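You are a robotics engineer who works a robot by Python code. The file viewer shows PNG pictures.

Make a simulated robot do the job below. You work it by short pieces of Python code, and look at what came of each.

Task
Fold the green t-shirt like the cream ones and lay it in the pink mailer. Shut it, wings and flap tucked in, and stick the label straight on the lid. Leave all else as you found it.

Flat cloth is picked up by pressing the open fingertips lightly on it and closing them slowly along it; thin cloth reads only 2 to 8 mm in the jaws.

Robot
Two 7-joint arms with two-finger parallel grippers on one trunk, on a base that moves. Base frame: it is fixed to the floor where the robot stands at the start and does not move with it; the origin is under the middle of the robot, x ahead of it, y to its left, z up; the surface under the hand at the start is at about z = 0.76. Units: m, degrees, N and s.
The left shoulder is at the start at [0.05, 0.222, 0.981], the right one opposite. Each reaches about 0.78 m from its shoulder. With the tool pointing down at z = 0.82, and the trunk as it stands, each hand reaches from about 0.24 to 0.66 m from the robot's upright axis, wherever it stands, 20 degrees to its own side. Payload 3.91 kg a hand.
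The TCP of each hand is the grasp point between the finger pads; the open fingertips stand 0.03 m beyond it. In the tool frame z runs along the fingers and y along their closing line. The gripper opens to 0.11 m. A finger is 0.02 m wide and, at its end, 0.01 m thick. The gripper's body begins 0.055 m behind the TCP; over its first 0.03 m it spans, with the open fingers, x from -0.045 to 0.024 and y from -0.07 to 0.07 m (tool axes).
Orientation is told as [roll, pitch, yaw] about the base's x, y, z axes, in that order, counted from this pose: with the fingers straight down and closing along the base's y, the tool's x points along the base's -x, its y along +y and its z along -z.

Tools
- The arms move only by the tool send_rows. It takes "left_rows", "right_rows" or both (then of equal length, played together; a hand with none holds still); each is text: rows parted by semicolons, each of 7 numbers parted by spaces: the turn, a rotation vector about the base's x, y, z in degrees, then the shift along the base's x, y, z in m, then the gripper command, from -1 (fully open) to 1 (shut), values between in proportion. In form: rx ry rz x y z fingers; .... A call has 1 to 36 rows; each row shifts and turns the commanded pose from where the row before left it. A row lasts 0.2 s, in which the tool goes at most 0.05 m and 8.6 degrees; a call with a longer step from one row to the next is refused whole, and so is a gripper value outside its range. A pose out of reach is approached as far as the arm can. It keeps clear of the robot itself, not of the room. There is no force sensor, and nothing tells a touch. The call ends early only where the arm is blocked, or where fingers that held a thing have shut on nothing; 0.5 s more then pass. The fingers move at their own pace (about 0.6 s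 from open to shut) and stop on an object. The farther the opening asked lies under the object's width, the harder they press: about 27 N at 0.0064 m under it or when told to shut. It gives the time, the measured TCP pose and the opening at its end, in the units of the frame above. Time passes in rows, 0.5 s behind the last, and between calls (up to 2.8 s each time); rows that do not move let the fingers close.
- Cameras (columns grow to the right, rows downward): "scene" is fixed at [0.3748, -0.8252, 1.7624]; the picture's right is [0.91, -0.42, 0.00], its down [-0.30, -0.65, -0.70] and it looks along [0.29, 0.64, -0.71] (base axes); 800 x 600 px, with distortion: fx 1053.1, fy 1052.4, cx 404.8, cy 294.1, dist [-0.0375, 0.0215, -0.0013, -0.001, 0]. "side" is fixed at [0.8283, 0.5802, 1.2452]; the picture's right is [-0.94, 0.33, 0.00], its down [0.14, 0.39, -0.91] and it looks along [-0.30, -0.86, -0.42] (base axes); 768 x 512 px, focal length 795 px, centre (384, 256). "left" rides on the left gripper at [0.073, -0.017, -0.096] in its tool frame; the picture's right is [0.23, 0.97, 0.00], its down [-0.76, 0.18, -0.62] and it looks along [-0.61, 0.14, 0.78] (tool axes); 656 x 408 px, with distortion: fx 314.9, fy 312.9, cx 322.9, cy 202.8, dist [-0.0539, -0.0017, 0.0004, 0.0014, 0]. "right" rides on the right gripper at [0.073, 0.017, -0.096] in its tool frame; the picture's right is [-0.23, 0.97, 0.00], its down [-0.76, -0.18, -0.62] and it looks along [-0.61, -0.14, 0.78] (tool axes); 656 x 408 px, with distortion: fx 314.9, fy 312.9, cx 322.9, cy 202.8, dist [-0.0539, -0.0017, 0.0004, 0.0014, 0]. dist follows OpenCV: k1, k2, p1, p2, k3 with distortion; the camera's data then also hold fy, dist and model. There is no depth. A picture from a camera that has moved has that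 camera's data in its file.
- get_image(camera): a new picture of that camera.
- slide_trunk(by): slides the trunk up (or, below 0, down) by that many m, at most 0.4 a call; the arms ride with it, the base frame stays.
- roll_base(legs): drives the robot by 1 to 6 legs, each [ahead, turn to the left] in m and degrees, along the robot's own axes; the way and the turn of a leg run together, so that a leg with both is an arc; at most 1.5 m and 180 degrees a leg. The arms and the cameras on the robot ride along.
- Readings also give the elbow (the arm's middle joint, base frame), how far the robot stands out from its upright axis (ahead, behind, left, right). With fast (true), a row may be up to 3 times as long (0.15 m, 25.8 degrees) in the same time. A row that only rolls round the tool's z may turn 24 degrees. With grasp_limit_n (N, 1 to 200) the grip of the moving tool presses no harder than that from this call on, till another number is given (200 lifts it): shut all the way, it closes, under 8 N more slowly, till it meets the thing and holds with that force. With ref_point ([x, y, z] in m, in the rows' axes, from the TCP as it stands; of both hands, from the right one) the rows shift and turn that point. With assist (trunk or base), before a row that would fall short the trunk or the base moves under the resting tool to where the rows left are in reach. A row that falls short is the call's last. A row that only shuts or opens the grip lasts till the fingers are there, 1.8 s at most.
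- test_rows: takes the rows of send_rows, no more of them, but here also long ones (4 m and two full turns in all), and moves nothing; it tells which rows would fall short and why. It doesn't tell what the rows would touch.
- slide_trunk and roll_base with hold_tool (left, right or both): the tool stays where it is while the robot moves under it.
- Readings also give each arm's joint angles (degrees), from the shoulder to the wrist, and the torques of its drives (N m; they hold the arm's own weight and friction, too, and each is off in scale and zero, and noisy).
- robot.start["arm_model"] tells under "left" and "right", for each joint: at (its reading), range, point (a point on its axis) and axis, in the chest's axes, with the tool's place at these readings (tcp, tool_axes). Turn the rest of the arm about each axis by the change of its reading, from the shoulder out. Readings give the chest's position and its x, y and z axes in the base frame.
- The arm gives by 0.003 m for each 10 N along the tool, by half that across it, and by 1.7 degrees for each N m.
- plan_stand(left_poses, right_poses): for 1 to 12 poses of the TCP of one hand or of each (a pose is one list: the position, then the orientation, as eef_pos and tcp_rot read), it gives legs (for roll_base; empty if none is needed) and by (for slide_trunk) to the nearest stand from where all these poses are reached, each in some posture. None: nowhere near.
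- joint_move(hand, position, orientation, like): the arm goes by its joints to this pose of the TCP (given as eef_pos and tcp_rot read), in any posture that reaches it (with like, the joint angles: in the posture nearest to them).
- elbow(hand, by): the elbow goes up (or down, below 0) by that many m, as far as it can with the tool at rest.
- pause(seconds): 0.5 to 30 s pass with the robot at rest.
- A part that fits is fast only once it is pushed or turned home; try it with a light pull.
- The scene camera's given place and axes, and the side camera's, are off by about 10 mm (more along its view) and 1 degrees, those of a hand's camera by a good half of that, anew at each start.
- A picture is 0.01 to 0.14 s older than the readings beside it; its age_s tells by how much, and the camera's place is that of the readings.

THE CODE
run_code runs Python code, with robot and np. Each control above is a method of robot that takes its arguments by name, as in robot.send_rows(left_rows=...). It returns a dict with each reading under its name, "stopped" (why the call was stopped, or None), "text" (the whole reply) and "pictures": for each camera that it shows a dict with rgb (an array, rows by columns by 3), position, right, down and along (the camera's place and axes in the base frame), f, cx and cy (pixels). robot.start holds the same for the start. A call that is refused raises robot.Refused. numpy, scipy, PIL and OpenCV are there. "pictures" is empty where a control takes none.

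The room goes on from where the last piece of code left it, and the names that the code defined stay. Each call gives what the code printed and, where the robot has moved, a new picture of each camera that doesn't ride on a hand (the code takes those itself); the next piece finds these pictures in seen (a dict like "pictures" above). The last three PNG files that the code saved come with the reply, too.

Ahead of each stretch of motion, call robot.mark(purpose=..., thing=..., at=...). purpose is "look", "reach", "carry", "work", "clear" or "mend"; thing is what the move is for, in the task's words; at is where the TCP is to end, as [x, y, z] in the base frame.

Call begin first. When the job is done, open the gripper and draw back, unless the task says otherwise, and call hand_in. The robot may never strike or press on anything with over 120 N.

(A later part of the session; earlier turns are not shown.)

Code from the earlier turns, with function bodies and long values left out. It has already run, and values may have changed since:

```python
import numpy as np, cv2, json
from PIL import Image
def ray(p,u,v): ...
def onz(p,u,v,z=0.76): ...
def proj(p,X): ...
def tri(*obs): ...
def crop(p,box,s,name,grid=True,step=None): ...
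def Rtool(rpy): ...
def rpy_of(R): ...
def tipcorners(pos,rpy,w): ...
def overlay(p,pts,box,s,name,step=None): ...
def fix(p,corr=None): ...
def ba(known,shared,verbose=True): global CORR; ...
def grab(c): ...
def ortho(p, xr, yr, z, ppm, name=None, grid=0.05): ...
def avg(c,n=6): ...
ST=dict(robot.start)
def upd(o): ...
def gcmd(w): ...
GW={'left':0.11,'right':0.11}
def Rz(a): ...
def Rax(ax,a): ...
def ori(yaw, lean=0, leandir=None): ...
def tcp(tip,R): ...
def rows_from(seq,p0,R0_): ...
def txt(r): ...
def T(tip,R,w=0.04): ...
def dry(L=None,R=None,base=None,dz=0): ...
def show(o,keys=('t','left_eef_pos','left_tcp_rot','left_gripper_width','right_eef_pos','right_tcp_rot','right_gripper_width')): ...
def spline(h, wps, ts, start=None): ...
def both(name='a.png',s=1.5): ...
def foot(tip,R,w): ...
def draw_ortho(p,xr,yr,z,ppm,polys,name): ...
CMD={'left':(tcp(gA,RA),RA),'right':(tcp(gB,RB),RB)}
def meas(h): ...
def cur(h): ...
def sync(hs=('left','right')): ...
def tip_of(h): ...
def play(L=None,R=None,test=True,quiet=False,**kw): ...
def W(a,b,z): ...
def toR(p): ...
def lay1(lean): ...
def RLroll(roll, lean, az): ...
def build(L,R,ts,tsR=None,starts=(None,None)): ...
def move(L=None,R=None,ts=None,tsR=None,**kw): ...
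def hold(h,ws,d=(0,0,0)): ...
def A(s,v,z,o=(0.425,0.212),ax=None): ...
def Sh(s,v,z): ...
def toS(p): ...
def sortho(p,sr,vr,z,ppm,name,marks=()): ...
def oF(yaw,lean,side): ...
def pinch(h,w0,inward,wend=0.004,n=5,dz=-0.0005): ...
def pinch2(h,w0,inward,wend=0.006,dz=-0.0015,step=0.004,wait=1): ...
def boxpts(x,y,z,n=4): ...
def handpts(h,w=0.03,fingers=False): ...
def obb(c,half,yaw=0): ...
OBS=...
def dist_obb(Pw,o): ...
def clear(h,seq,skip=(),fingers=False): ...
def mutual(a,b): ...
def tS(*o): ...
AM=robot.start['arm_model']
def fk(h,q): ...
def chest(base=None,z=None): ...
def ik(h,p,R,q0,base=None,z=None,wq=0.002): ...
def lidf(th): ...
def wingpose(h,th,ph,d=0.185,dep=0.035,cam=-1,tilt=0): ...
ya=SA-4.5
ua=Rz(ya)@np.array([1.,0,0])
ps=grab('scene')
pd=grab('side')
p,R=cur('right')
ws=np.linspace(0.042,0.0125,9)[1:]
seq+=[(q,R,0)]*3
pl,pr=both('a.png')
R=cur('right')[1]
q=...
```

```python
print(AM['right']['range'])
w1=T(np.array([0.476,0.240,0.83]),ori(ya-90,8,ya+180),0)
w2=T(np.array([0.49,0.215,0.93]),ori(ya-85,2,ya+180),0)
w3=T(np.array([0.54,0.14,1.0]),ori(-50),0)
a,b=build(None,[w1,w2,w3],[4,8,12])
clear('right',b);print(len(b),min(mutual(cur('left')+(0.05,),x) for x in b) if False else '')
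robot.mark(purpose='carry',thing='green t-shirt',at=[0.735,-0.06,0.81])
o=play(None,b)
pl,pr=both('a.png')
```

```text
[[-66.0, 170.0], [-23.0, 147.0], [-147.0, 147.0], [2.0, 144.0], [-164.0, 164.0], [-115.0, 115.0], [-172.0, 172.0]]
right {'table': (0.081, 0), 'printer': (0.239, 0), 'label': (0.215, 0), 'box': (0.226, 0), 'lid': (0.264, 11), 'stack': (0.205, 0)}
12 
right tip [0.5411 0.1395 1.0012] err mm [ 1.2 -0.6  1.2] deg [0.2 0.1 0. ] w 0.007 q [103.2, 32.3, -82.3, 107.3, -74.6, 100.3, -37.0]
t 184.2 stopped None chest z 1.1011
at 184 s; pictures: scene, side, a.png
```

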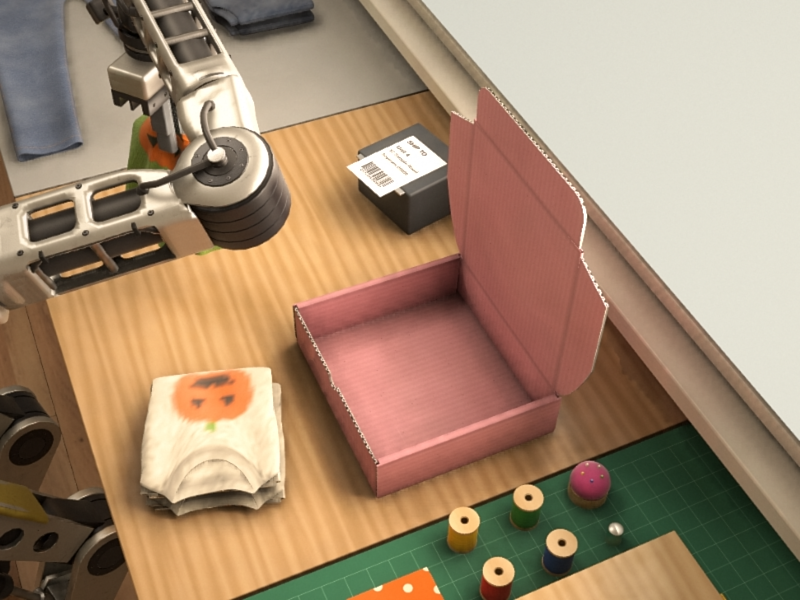

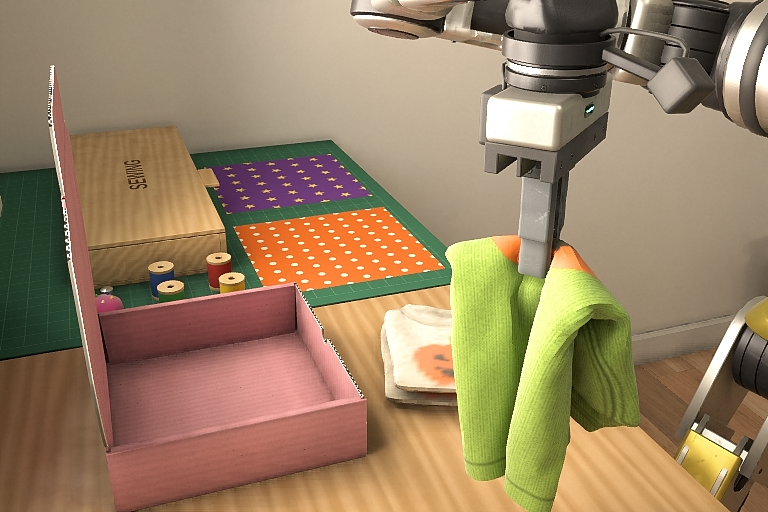

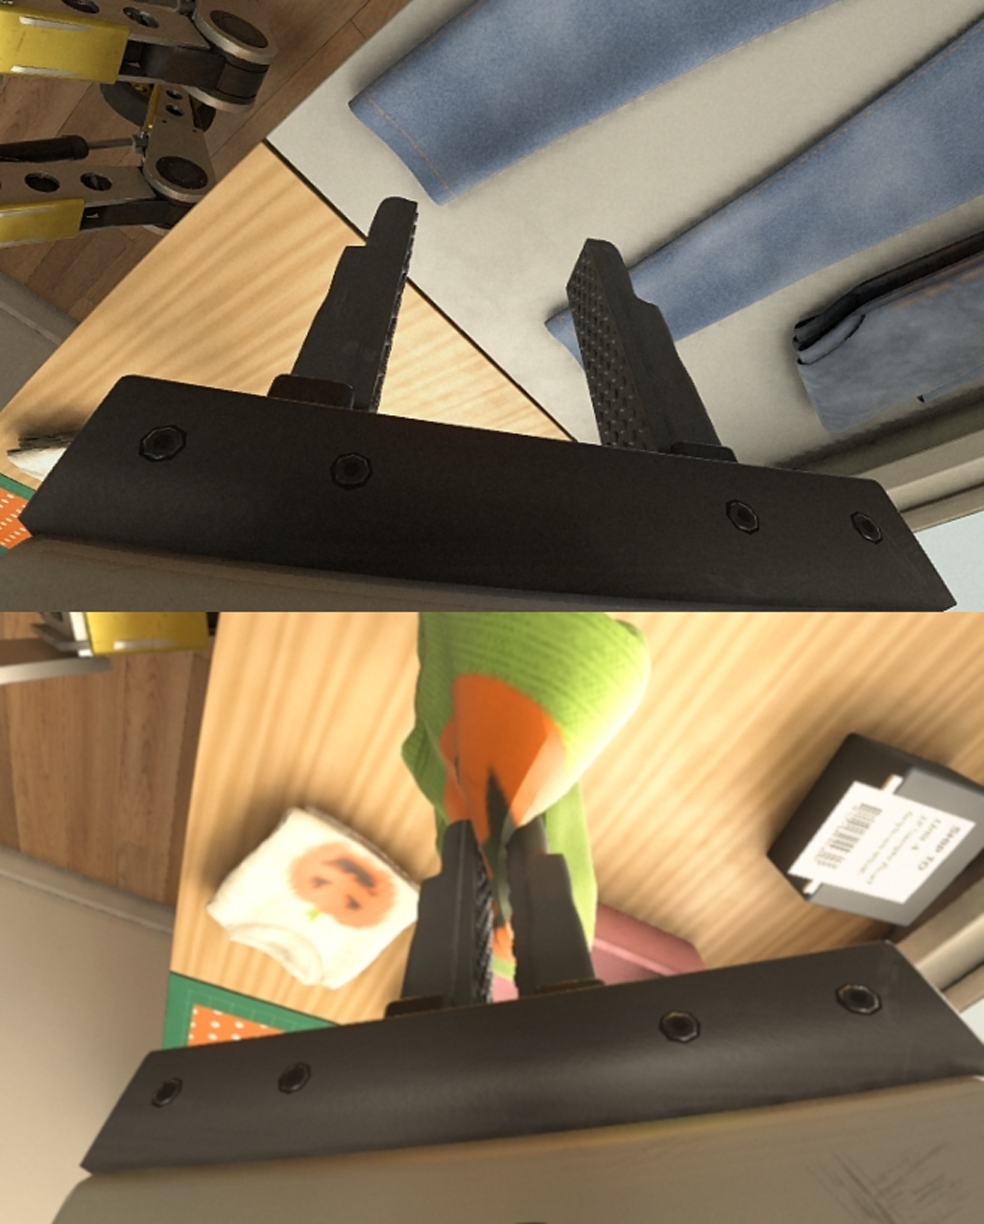

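```python
pd=avg('side');Ra30=pr;ps=avg('scene')
crop(pd,(400,180,700,512),3,'b.png')
tp=tip_of('right');n=np.array([np.cos(np.radians(40)),np.sin(np.radians(40)),0])
def onpl(p,u,v,p0,n):
    r=ray(p,u,v);r=r[1] if isinstance(r,tuple) else r
    c=p['position'];return c+r*((p0-c)@n)/(r@n)
print(proj(pd,tp))
for uv in[(535,511),(480,478),(447,247),(630,320),(638,425),(590,430),(556,500),(465,470)]:
    print(uv,onpl(pd,*uv,tp,n),onpl(pd,*uv,tp+0.015*n,n))
```

```text
[[540.013  267.8381]]
(535, 511) [0.5308 0.1518 0.7836] [0.5396 0.1646 0.7975]
(480, 478) [0.5627 0.1137 0.7967] [0.5706 0.1277 0.8101]
(447, 247) [0.5884 0.0832 1.0008] [0.5955 0.0981 1.0081]
(630, 320) [0.498  0.1909 0.9776] [0.5078 0.2025 0.9857]
(638, 425) [0.4871 0.2038 0.8955] [0.4973 0.2151 0.906 ]
(590, 430) [0.5085 0.1784 0.8784] [0.518  0.1904 0.8894]
(556, 500) [0.5205 0.164  0.8024] [0.5297 0.1765 0.8157]
(465, 470) [0.5717 0.1031 0.7993] [0.5793 0.1173 0.8127]
at 186 s; pictures: b.png
```

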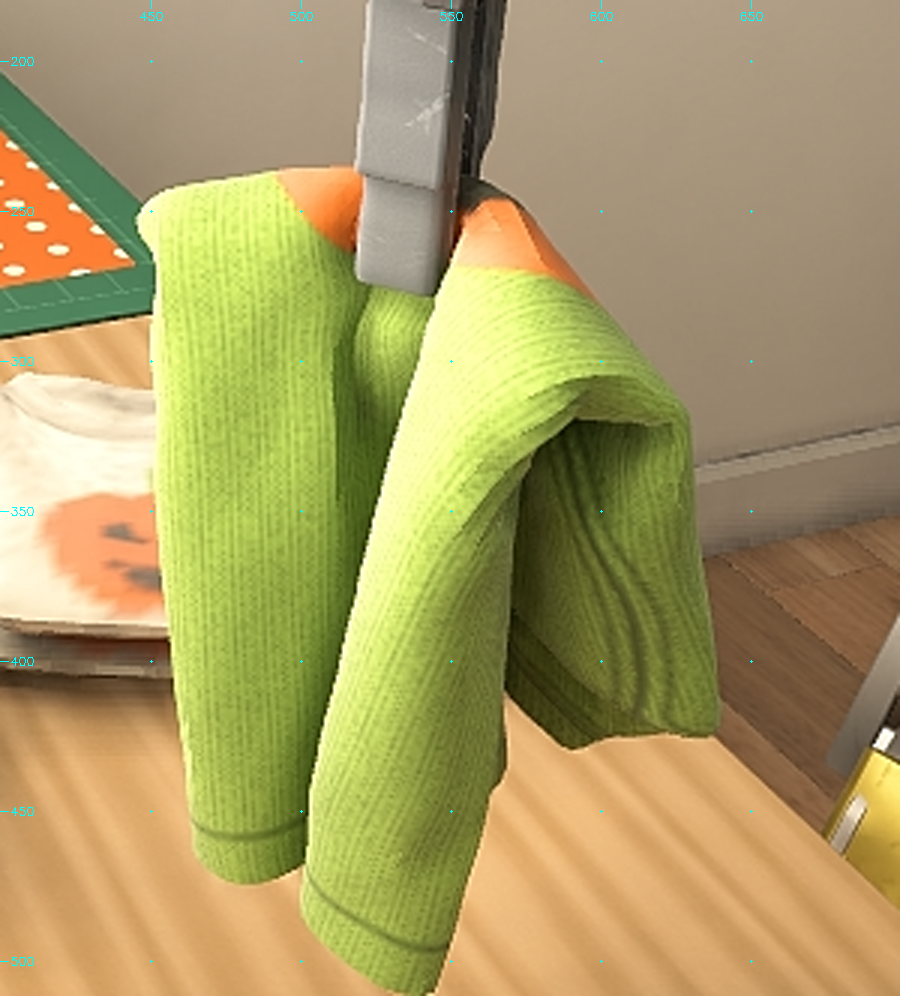

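```python
crop(ps,(100,80,300,290),5,'b.png')
pr=avg('right');crop(pr,(220,0,480,300),3,'c.png')
for uv in[(535,511),(480,478),(638,425),(590,430)]:
    o_,r_=ray(pd,*uv)
    P=np.array([o_+r_*t for t in np.arange(0.58,0.78,0.04)])
    print(uv);print(np.c_[P,proj(ps,P),proj(pr,P)].round(3))
```

```text
(535, 511)
[[  0.58    0.223   0.861 198.521 184.302 431.123 -11.805]
 [  0.563   0.199   0.834 194.035 214.816 386.46    5.262]
 [  0.546   0.174   0.808 189.555 245.368 350.693  19.329]
 [  0.529   0.15    0.781 185.081 275.955 321.565  31.029]
 [  0.512   0.125   0.755 180.614 306.57  297.467  40.867]
 [  0.495   0.1     0.728 176.156 337.208 277.244  49.233]]
(480, 478)
[[  0.608   0.193   0.874 225.14  185.378 440.004  49.56 ]
 [  0.593   0.167   0.848 222.466 216.448 396.985  63.044]
 [  0.578   0.14    0.822 219.792 247.622 362.428  74.098]
 [  0.563   0.113   0.796 217.12  278.896 334.191  83.27 ]
 [  0.547   0.087   0.771 214.45  310.263 310.751  90.975]
 [  0.532   0.06    0.745 211.783 341.717 291.021  97.526]]
(638, 425)
[[  0.507   0.226   0.916 135.494 164.781 349.895 -84.556]
 [  0.485   0.202   0.893 126.184 195.356 294.326 -55.386]
 [  0.463   0.177   0.871 116.819 226.167 251.944 -32.082]
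 [  0.441   0.153   0.848 107.401 257.211 218.837 -13.275]
 [  0.419   0.128   0.825  97.93  288.485 192.397   2.121]
 [  0.397   0.104   0.802  88.408 319.984 170.866  14.909]]
(590, 430)
[[  0.534   0.211   0.908 161.092 171.522 376.394 -26.836]
 [  0.514   0.185   0.885 153.676 202.486 324.86   -4.217]
 [  0.494   0.16    0.861 146.222 233.674 284.9    13.918]
 [  0.474   0.134   0.838 138.73  265.084 253.218  28.65 ]
 [  0.453   0.109   0.815 131.201 296.71  227.589  40.795]
 [  0.433   0.083   0.791 123.638 328.55  206.485  50.95 ]]
at 186 s; pictures: b.png, c.png
```

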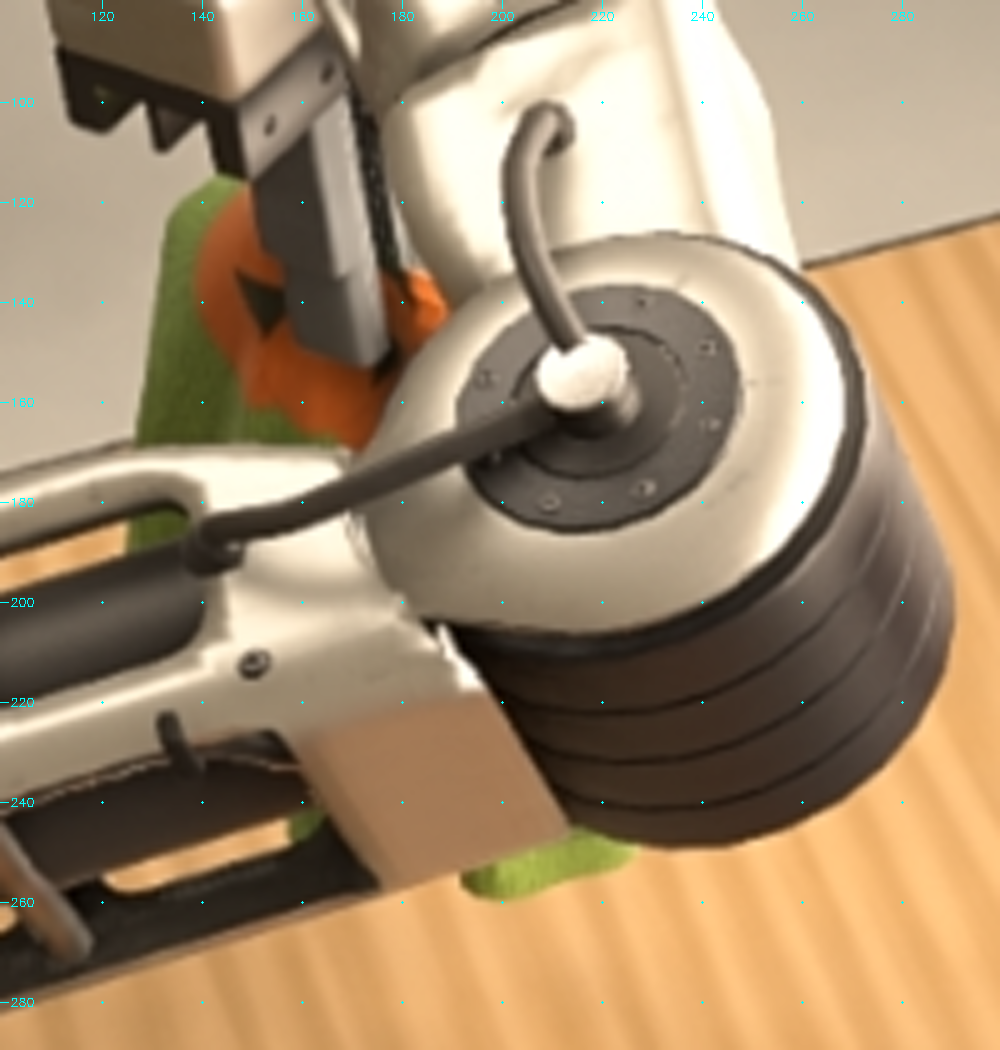

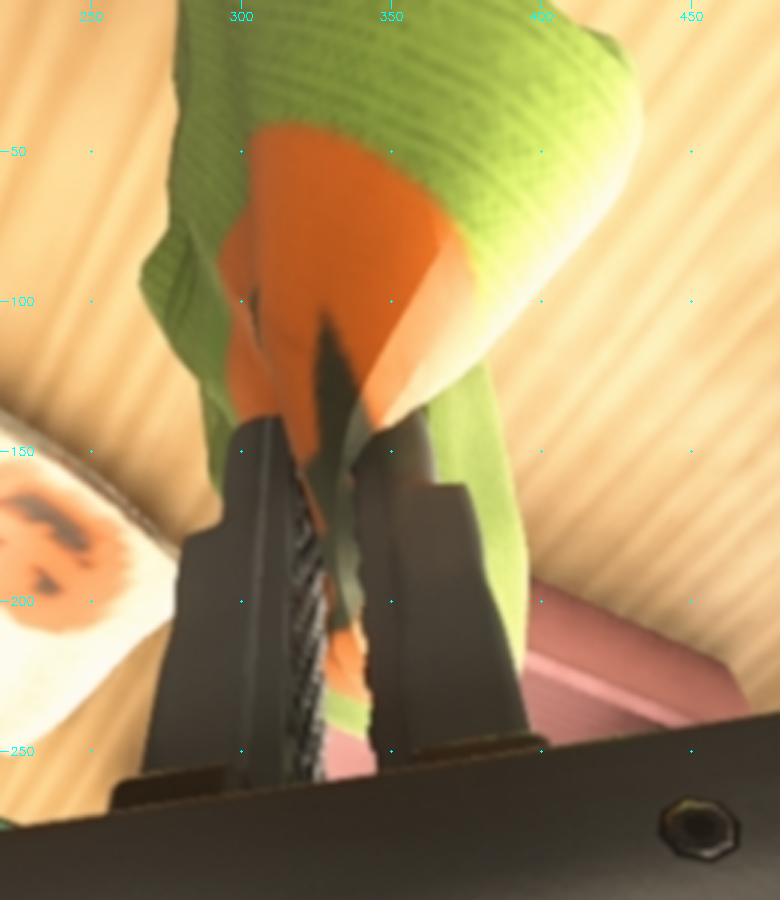

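```python
w1=T(np.array([0.62,0.04,1.04]),ori(-32),0)
w2=T(np.array([0.725,-0.12,1.04]),ori(-8,3,-90),0)
w3=T(np.array([0.748,-0.19,1.00]),ori(0,8,-90),0)
w4=T(np.array([0.748,-0.205,0.962]),ori(0,10,-90),0)
a,b=build(None,[w1,w2,w3,w4],[5,11,16,20])
print(len(b));clear('right',b);dry(None,b)
q=ST['right_joint angles']
for w in(w1,w2,w3,w4):
    q,e,J=ik('right',w[0],w[1],q);print(q.round(),round(e,2),J[3].round(3))
```

```text
20
right {'table': (0.273, 19), 'printer': (0.322, 19), 'label': (0.306, 0), 'box': (0.21, 19), 'lid': (0.057, 15), 'stack': (0.282, 19)}
every row is in reach
[105.  46. -80.  97. -76. 109. -77.] 0.0 [ 0.513 -0.21   1.162]
[ 107.   54.  -85.   72.  -89.  112. -138.] 0.0 [ 0.492 -0.246  1.158]
[ 104.   57.  -89.   65.  -96.  108. -157.] 0.0 [ 0.486 -0.258  1.145]
[ 100.   59.  -91.   68.  -97.  103. -157.] 0.0 [ 0.481 -0.267  1.132]
at 186 s; pictures: scene, side
```

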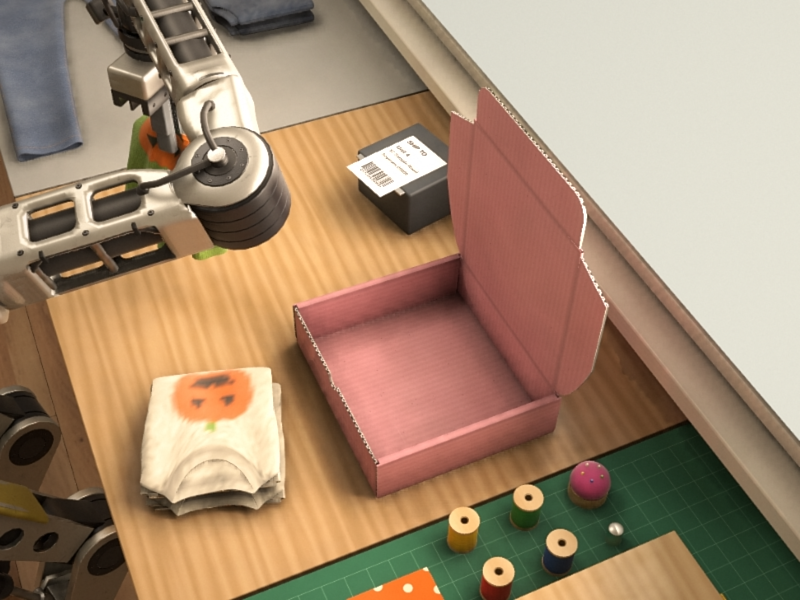

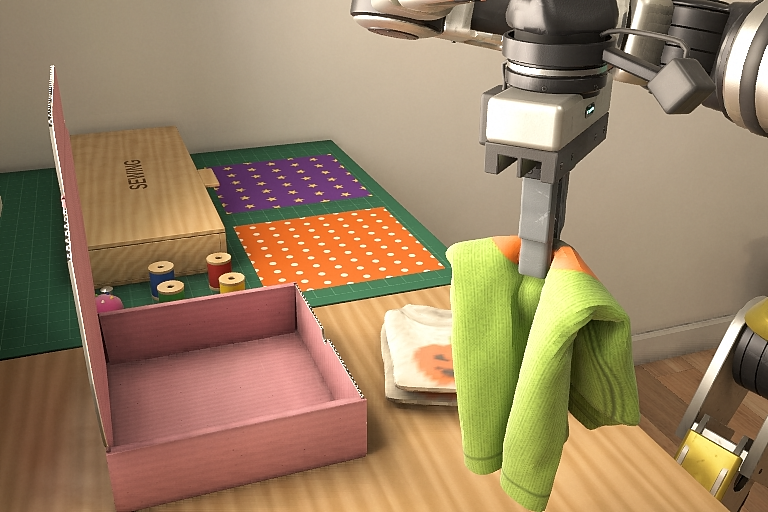

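```python
w3=T(np.array([0.748,-0.185,1.00]),ori(0,5,-90),0)
w4=T(np.array([0.748,-0.198,0.965]),ori(0,7,-90),0)
a,b=build(None,[w1,w2,w3,w4],[5,11,16,20])
robot.mark(purpose='carry',thing='green t-shirt',at=[0.748,-0.06,0.81])
o=play(None,b)
pr=avg('right');pd=avg('side');ps=avg('scene')
Image.fromarray(cv2.resize(pr['rgb'],None,fx=1.5,fy=1.5)).save('a.png')
crop(pd,(60,100,400,512),2.5 if False else 2,'b.png');crop(ps,(280,150,640,520),2,'c.png')
```

```text
right tip [ 0.7489 -0.1979  0.9661] err mm [0.9 0.  1.1] deg [0.2 0.  0.2] w 0.0068 q [104.0, 58.8, -95.8, 66.4, -92.2, 101.2, -158.0]
t 190.3 stopped None chest z 1.1009
at 193 s; pictures: scene, side, a.png, b.png, c.png
```

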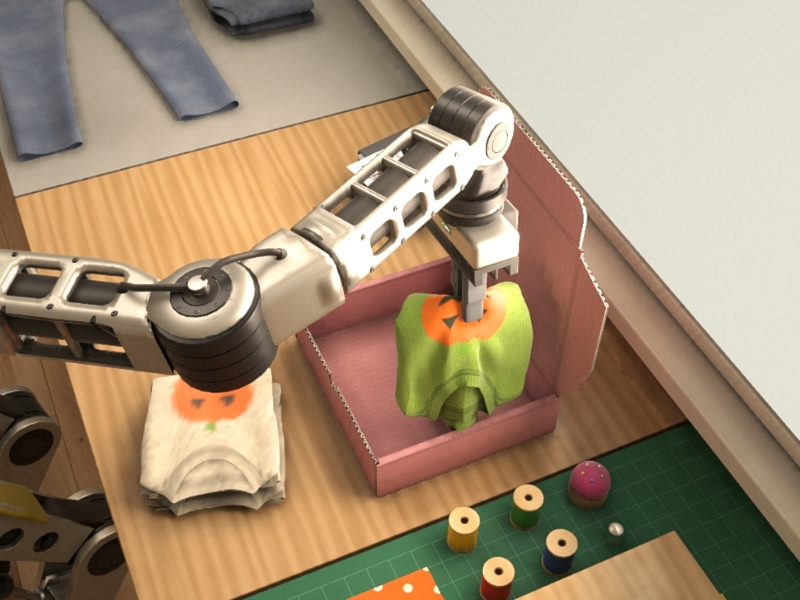

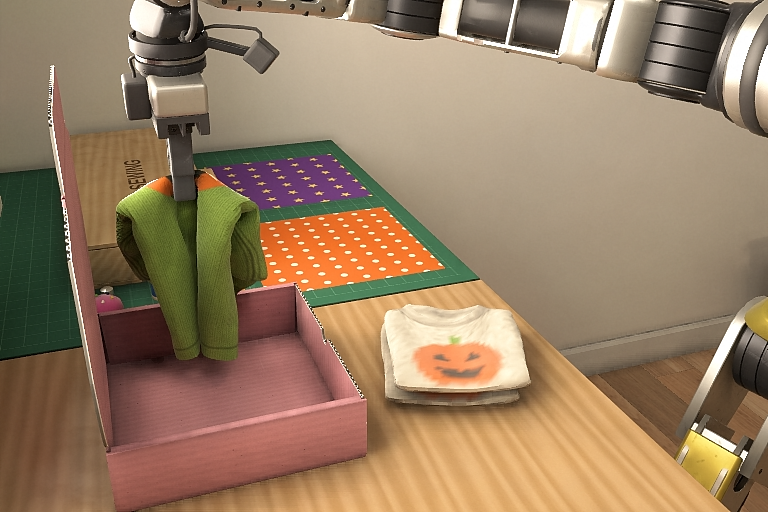

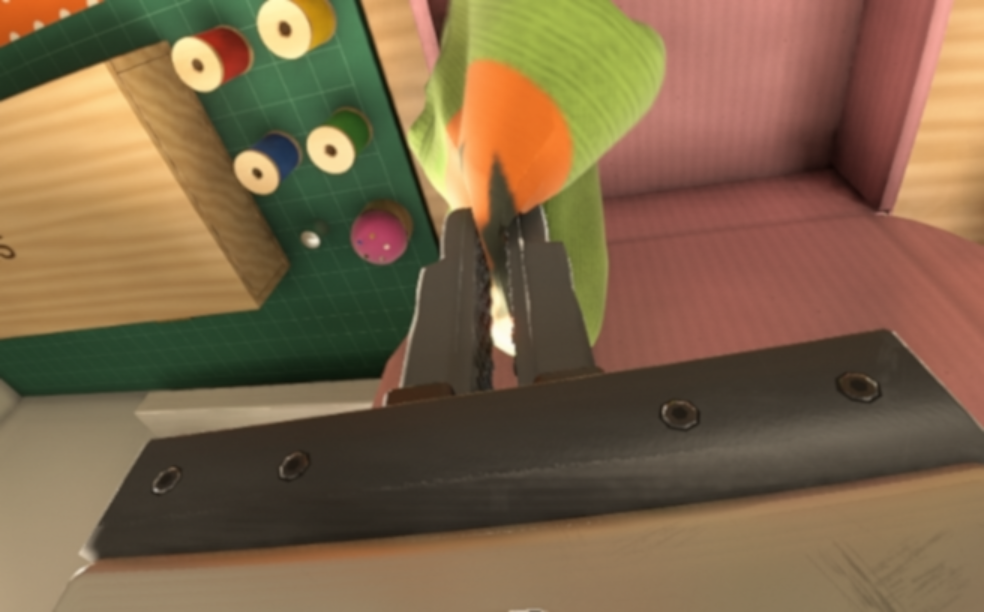

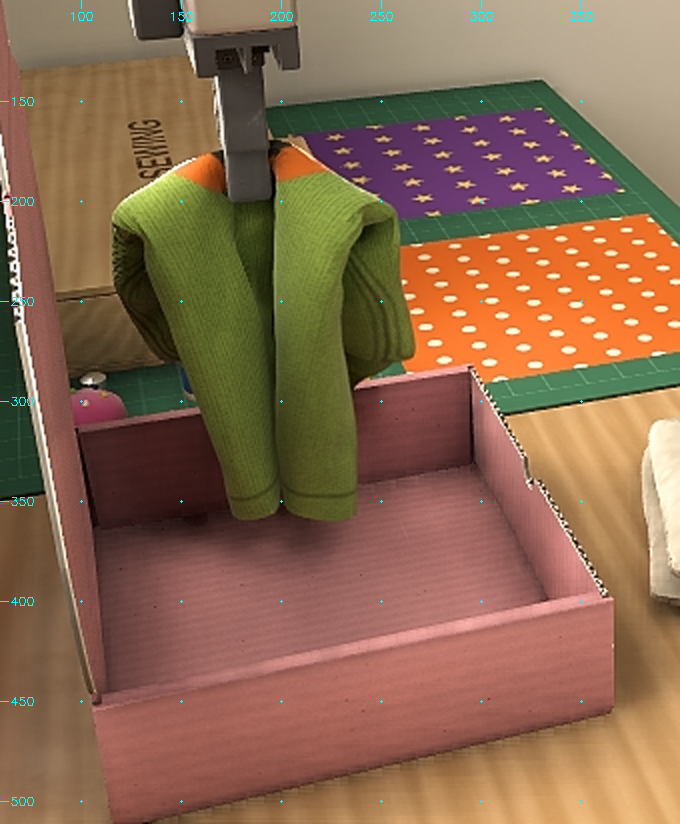

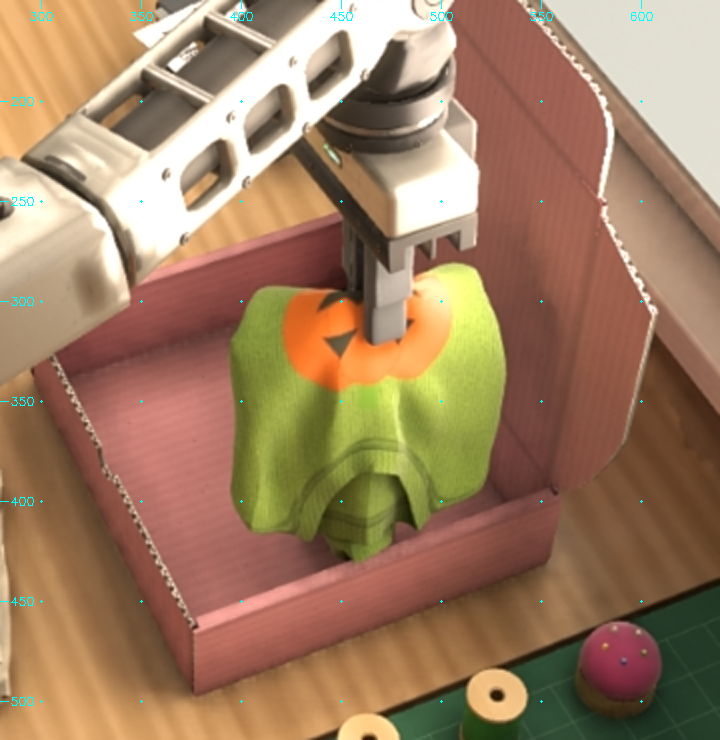

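```python
def look3(sb=(60,150,400,512),cb=(280,170,640,520)):
    global pr,pd,ps
    pr=avg('right',3);pd=avg('side',3);ps=avg('scene',3)
    Image.fromarray(cv2.resize(pr['rgb'],None,fx=1.5,fy=1.5)).save('a.png')
    crop(pd,sb,3,'b.png');crop(ps,cb,3,'c.png')
w1=T(np.array([0.748,-0.202,0.945]),ori(0,11,-90),0)
w2=T(np.array([0.748,-0.160,0.912]),ori(0,18,-90),0)
a,b=build(None,[w1,w2],[3,8])
o=play(None,b);look3()
```

```text
right tip [ 0.7483 -0.1597  0.9126] err mm [0.3 0.2 0.7] deg [ 0.2 -0.  -0.1] w 0.0068 q [99.8, 52.7, -102.1, 72.4, -97.7, 97.9, -145.9]
t 197.5 stopped None chest z 1.1016
at 199 s; pictures: scene, side, a.png, b.png, c.png
```

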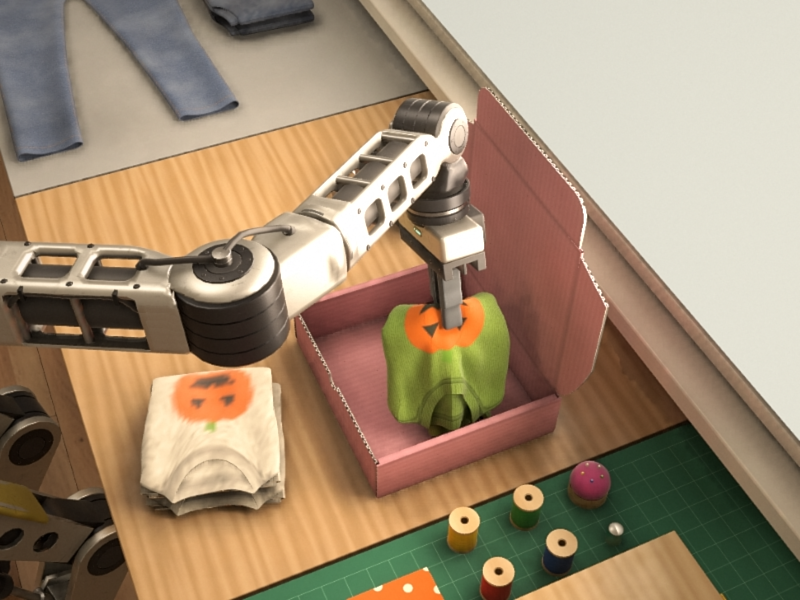

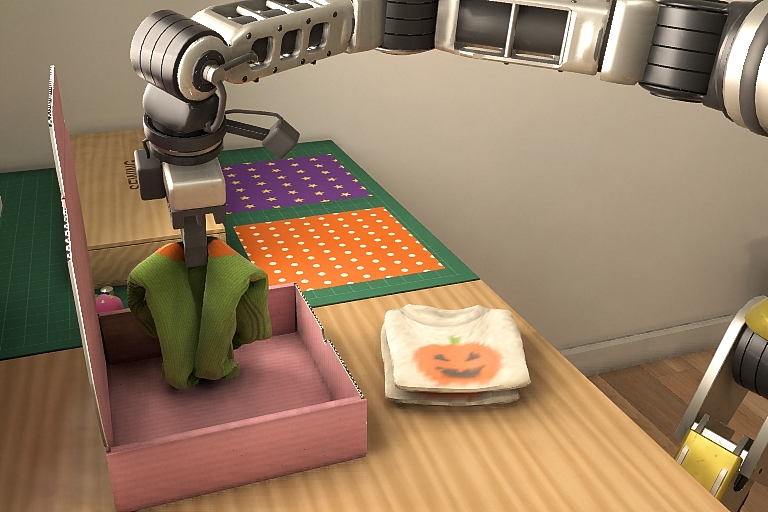

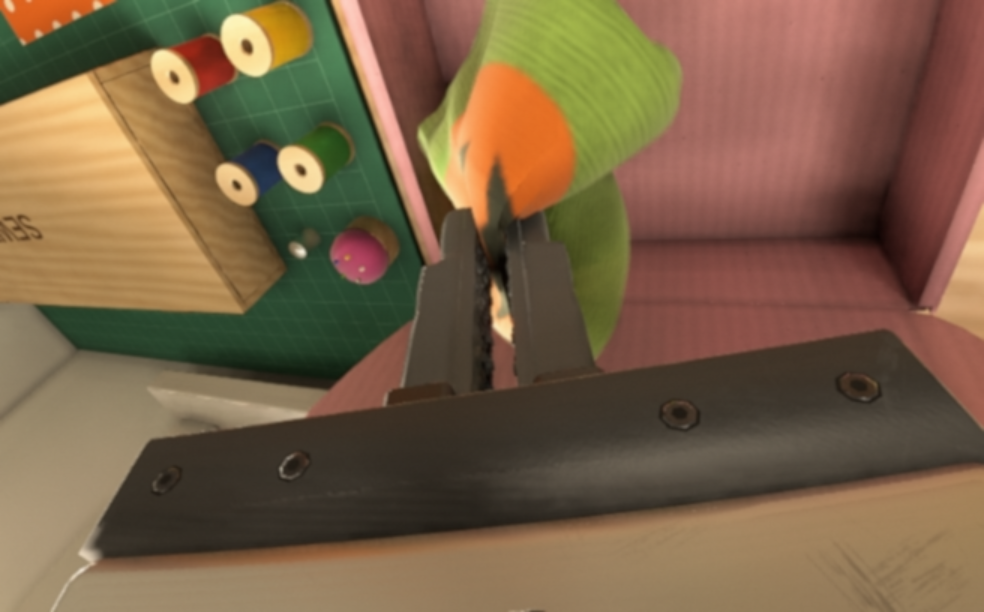

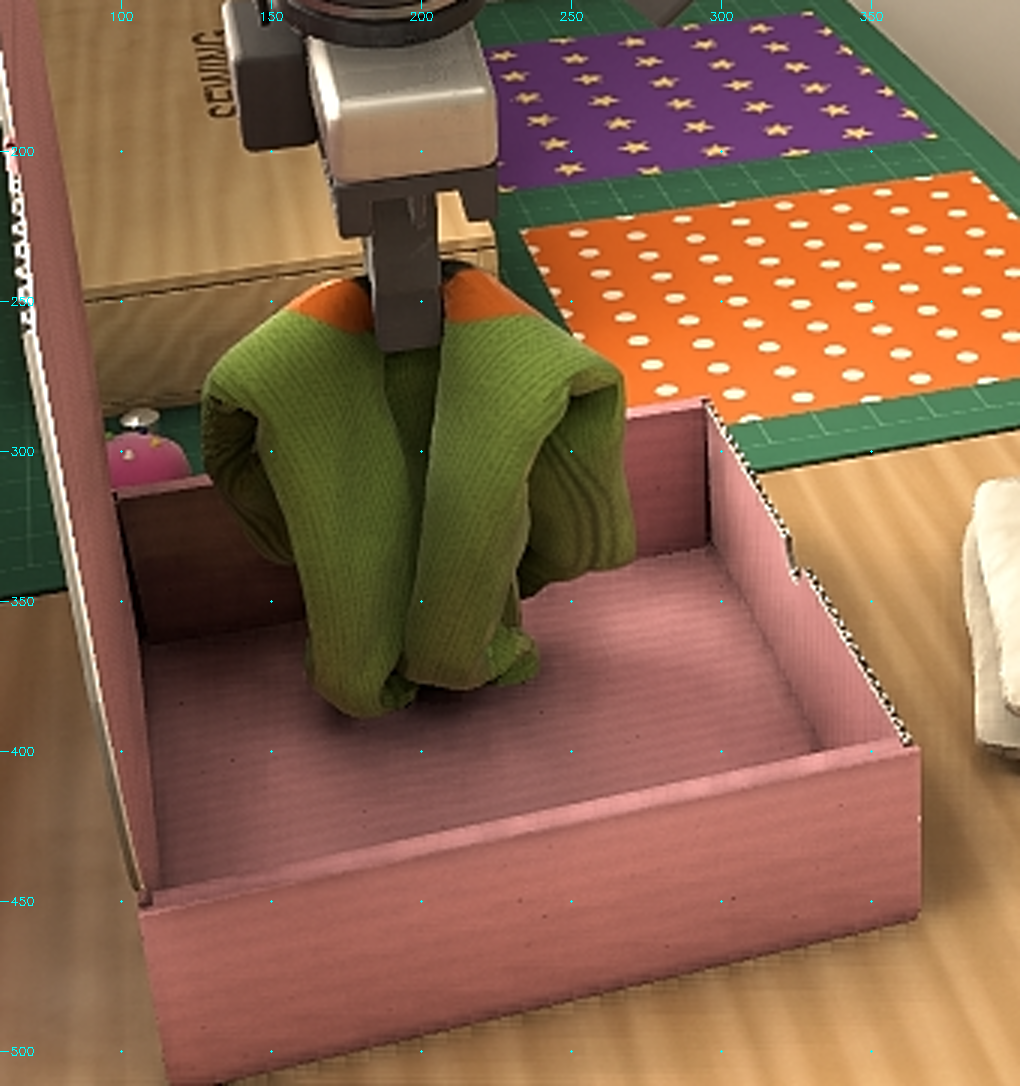

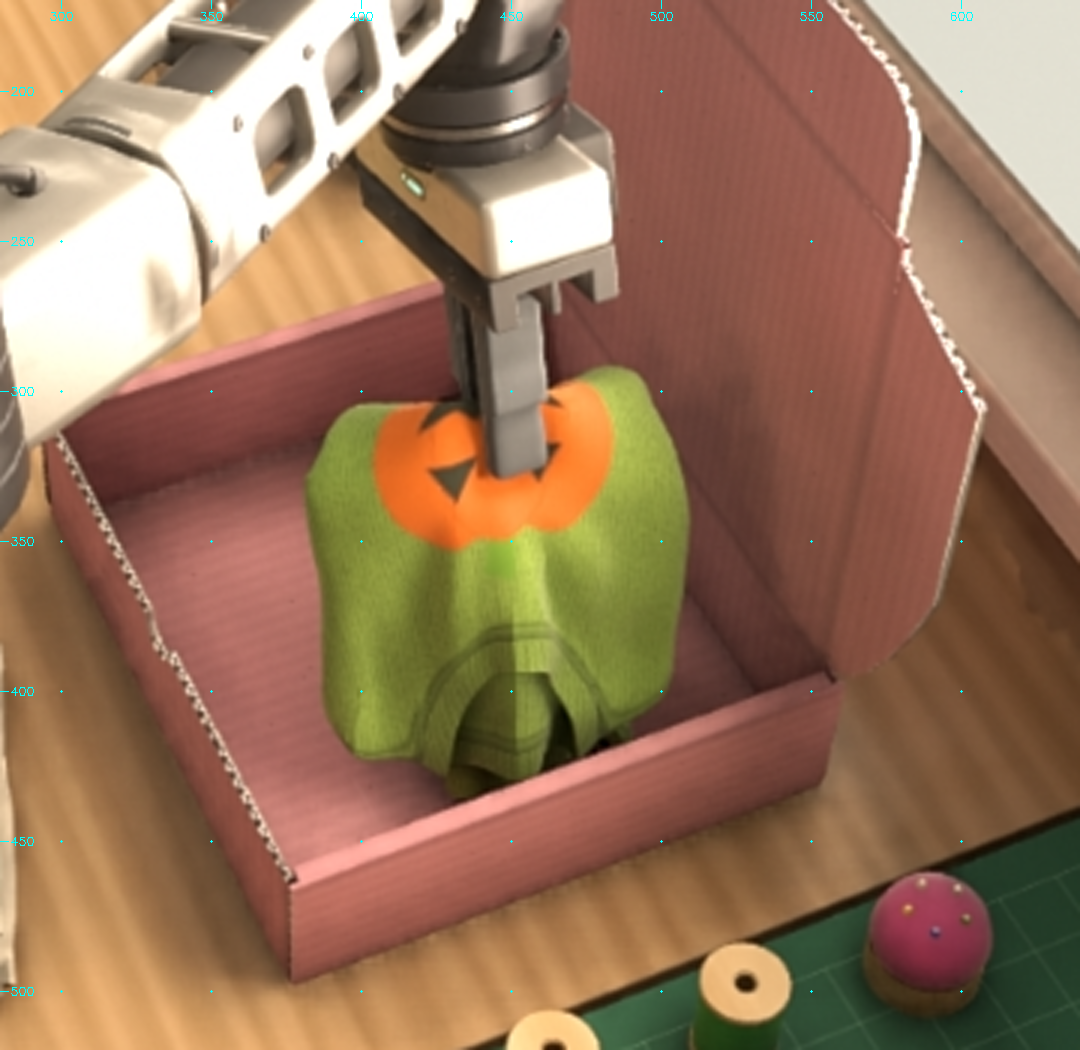

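```python
w1=T(np.array([0.748,-0.100,0.872]),ori(0,28,-90),0)
w2=T(np.array([0.748,-0.062,0.812]),ori(0,32,-90),0)
a,b=build(None,[w1,w2],[5,11])
clear('right',b)
o=play(None,b);look3()
```

```text
right {'table': (0.086, 10), 'printer': (0.098, 10), 'label': (0.088, 10), 'box': (0.037, 10), 'lid': (0.053, 2), 'stack': (0.127, 10)}
right tip [ 0.7486 -0.0624  0.8128] err mm [ 0.6 -0.5  0.9] deg [ 0.3 -0.1 -0.2] w 0.0068 q [87.5, 30.5, -107.4, 62.2, -104.2, 96.2, -131.0]
t 201.2 stopped None chest z 1.1016
at 201 s; pictures: scene, side, a.png, b.png, c.png
```

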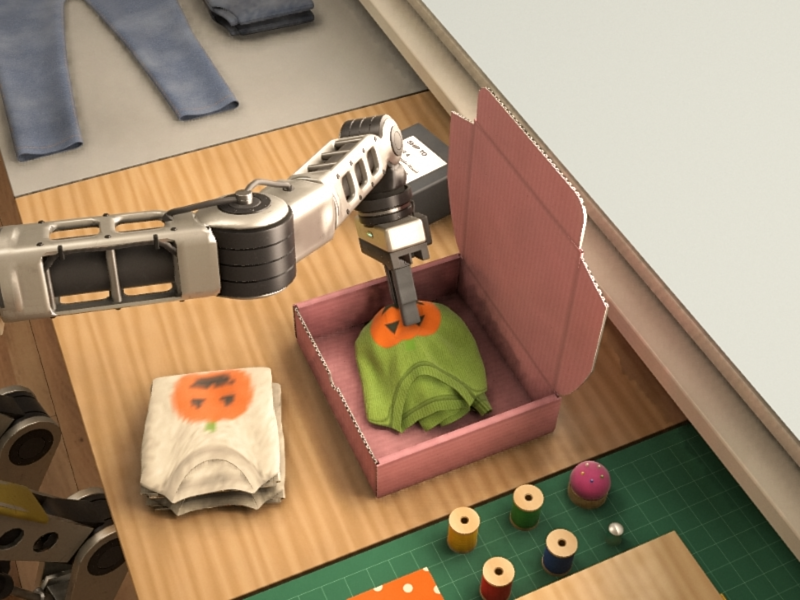

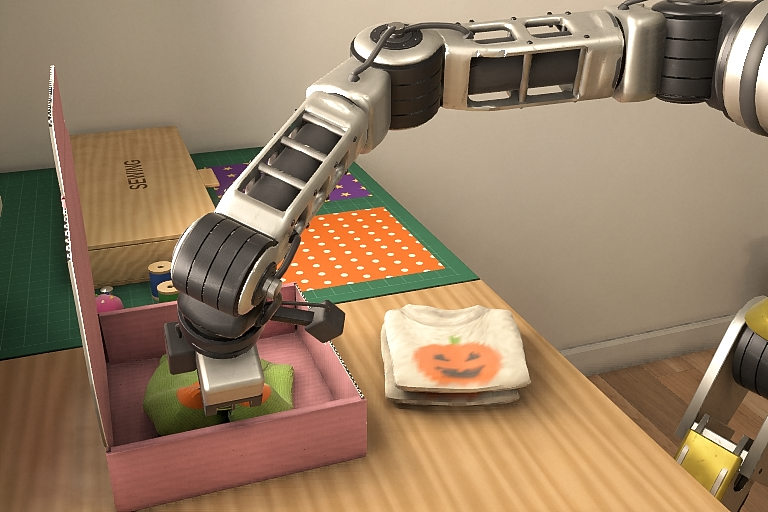

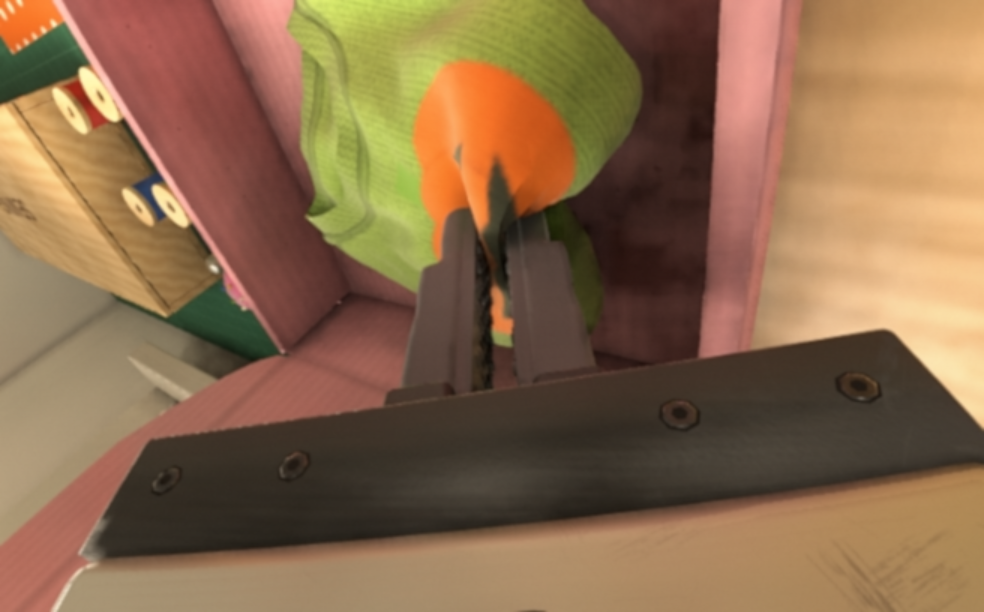

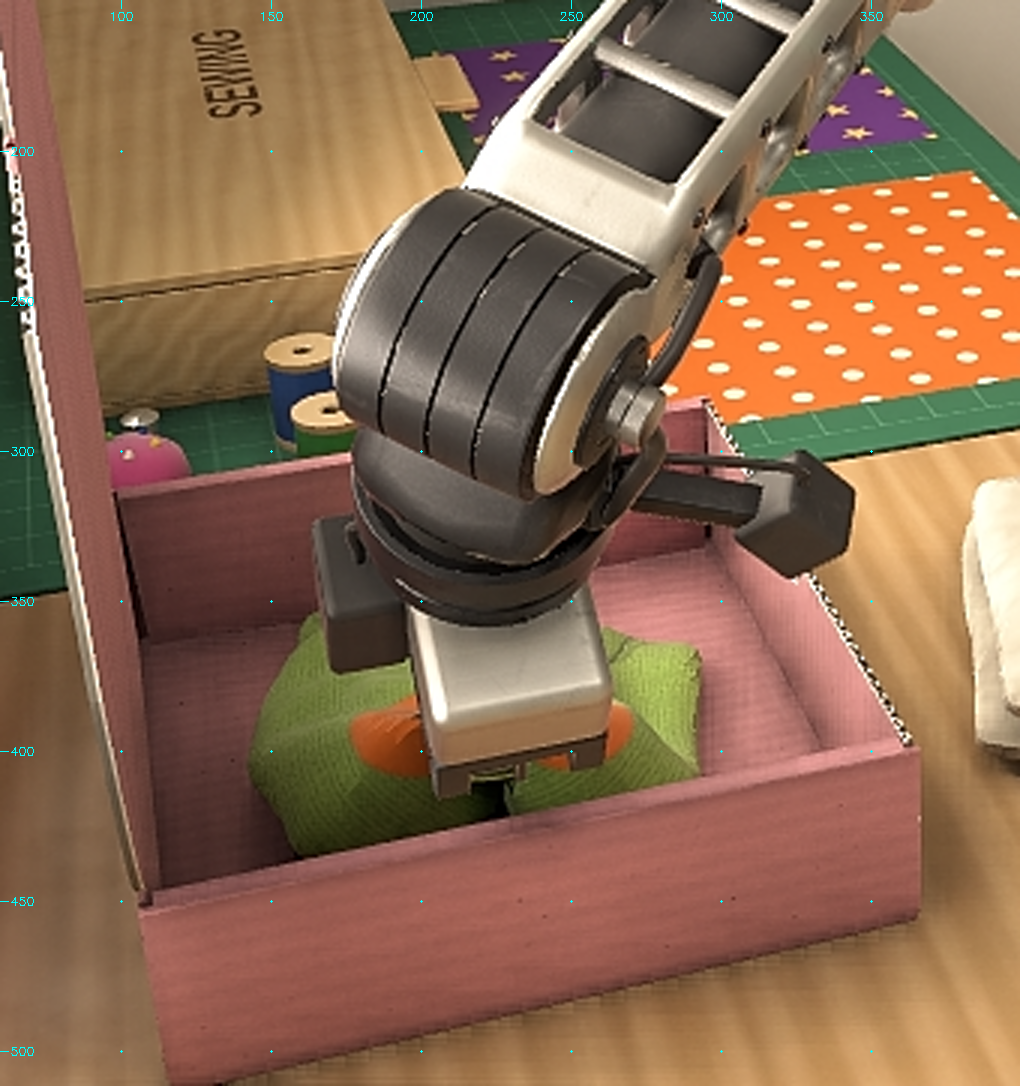

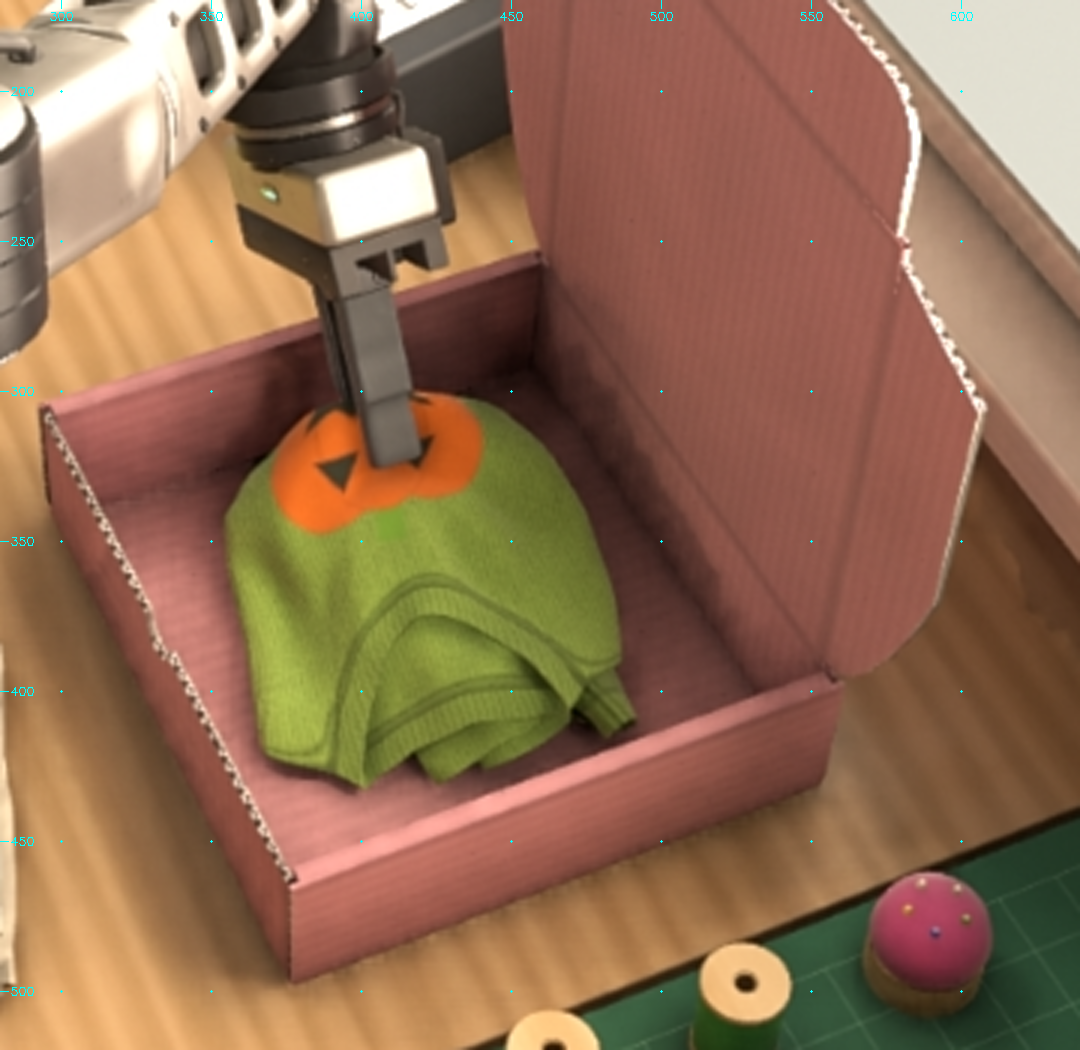

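```python
w1=T(np.array([0.748,-0.060,0.787]),ori(0,20,-90),0)
w2=T(np.array([0.748,-0.062,0.785]),ori(0,19,-90),0.04)
w3=T(np.array([0.748,-0.060,0.85]),ori(0,10,-90),0.04)
w4=T(np.array([0.748,-0.075,0.90]),ori(0,4,-90),0.04)
a,b=build(None,[w1,w2,w3,w4],[4,8,12,15])
clear('right',b)
robot.mark(purpose='clear',thing='green t-shirt',at=[0.748,-0.075,0.93])
o=play(None,b);look3()
```

```text
right {'table': (0.082, 6), 'printer': (0.1, 0), 'label': (0.09, 0), 'box': (0.025, 6), 'lid': (0.053, 0), 'stack': (0.111, 7)}
right tip [ 0.7483 -0.0752  0.9012] err mm [ 0.4 -0.3  1.2] deg [ 0.2  0.1 -0. ] w 0.0398 q [94.4, 49.4, -93.6, 72.3, -90.1, 93.1, -141.5]
t 204.6 stopped None chest z 1.1016
at 205 s; pictures: scene, side, a.png, b.png, c.png
```

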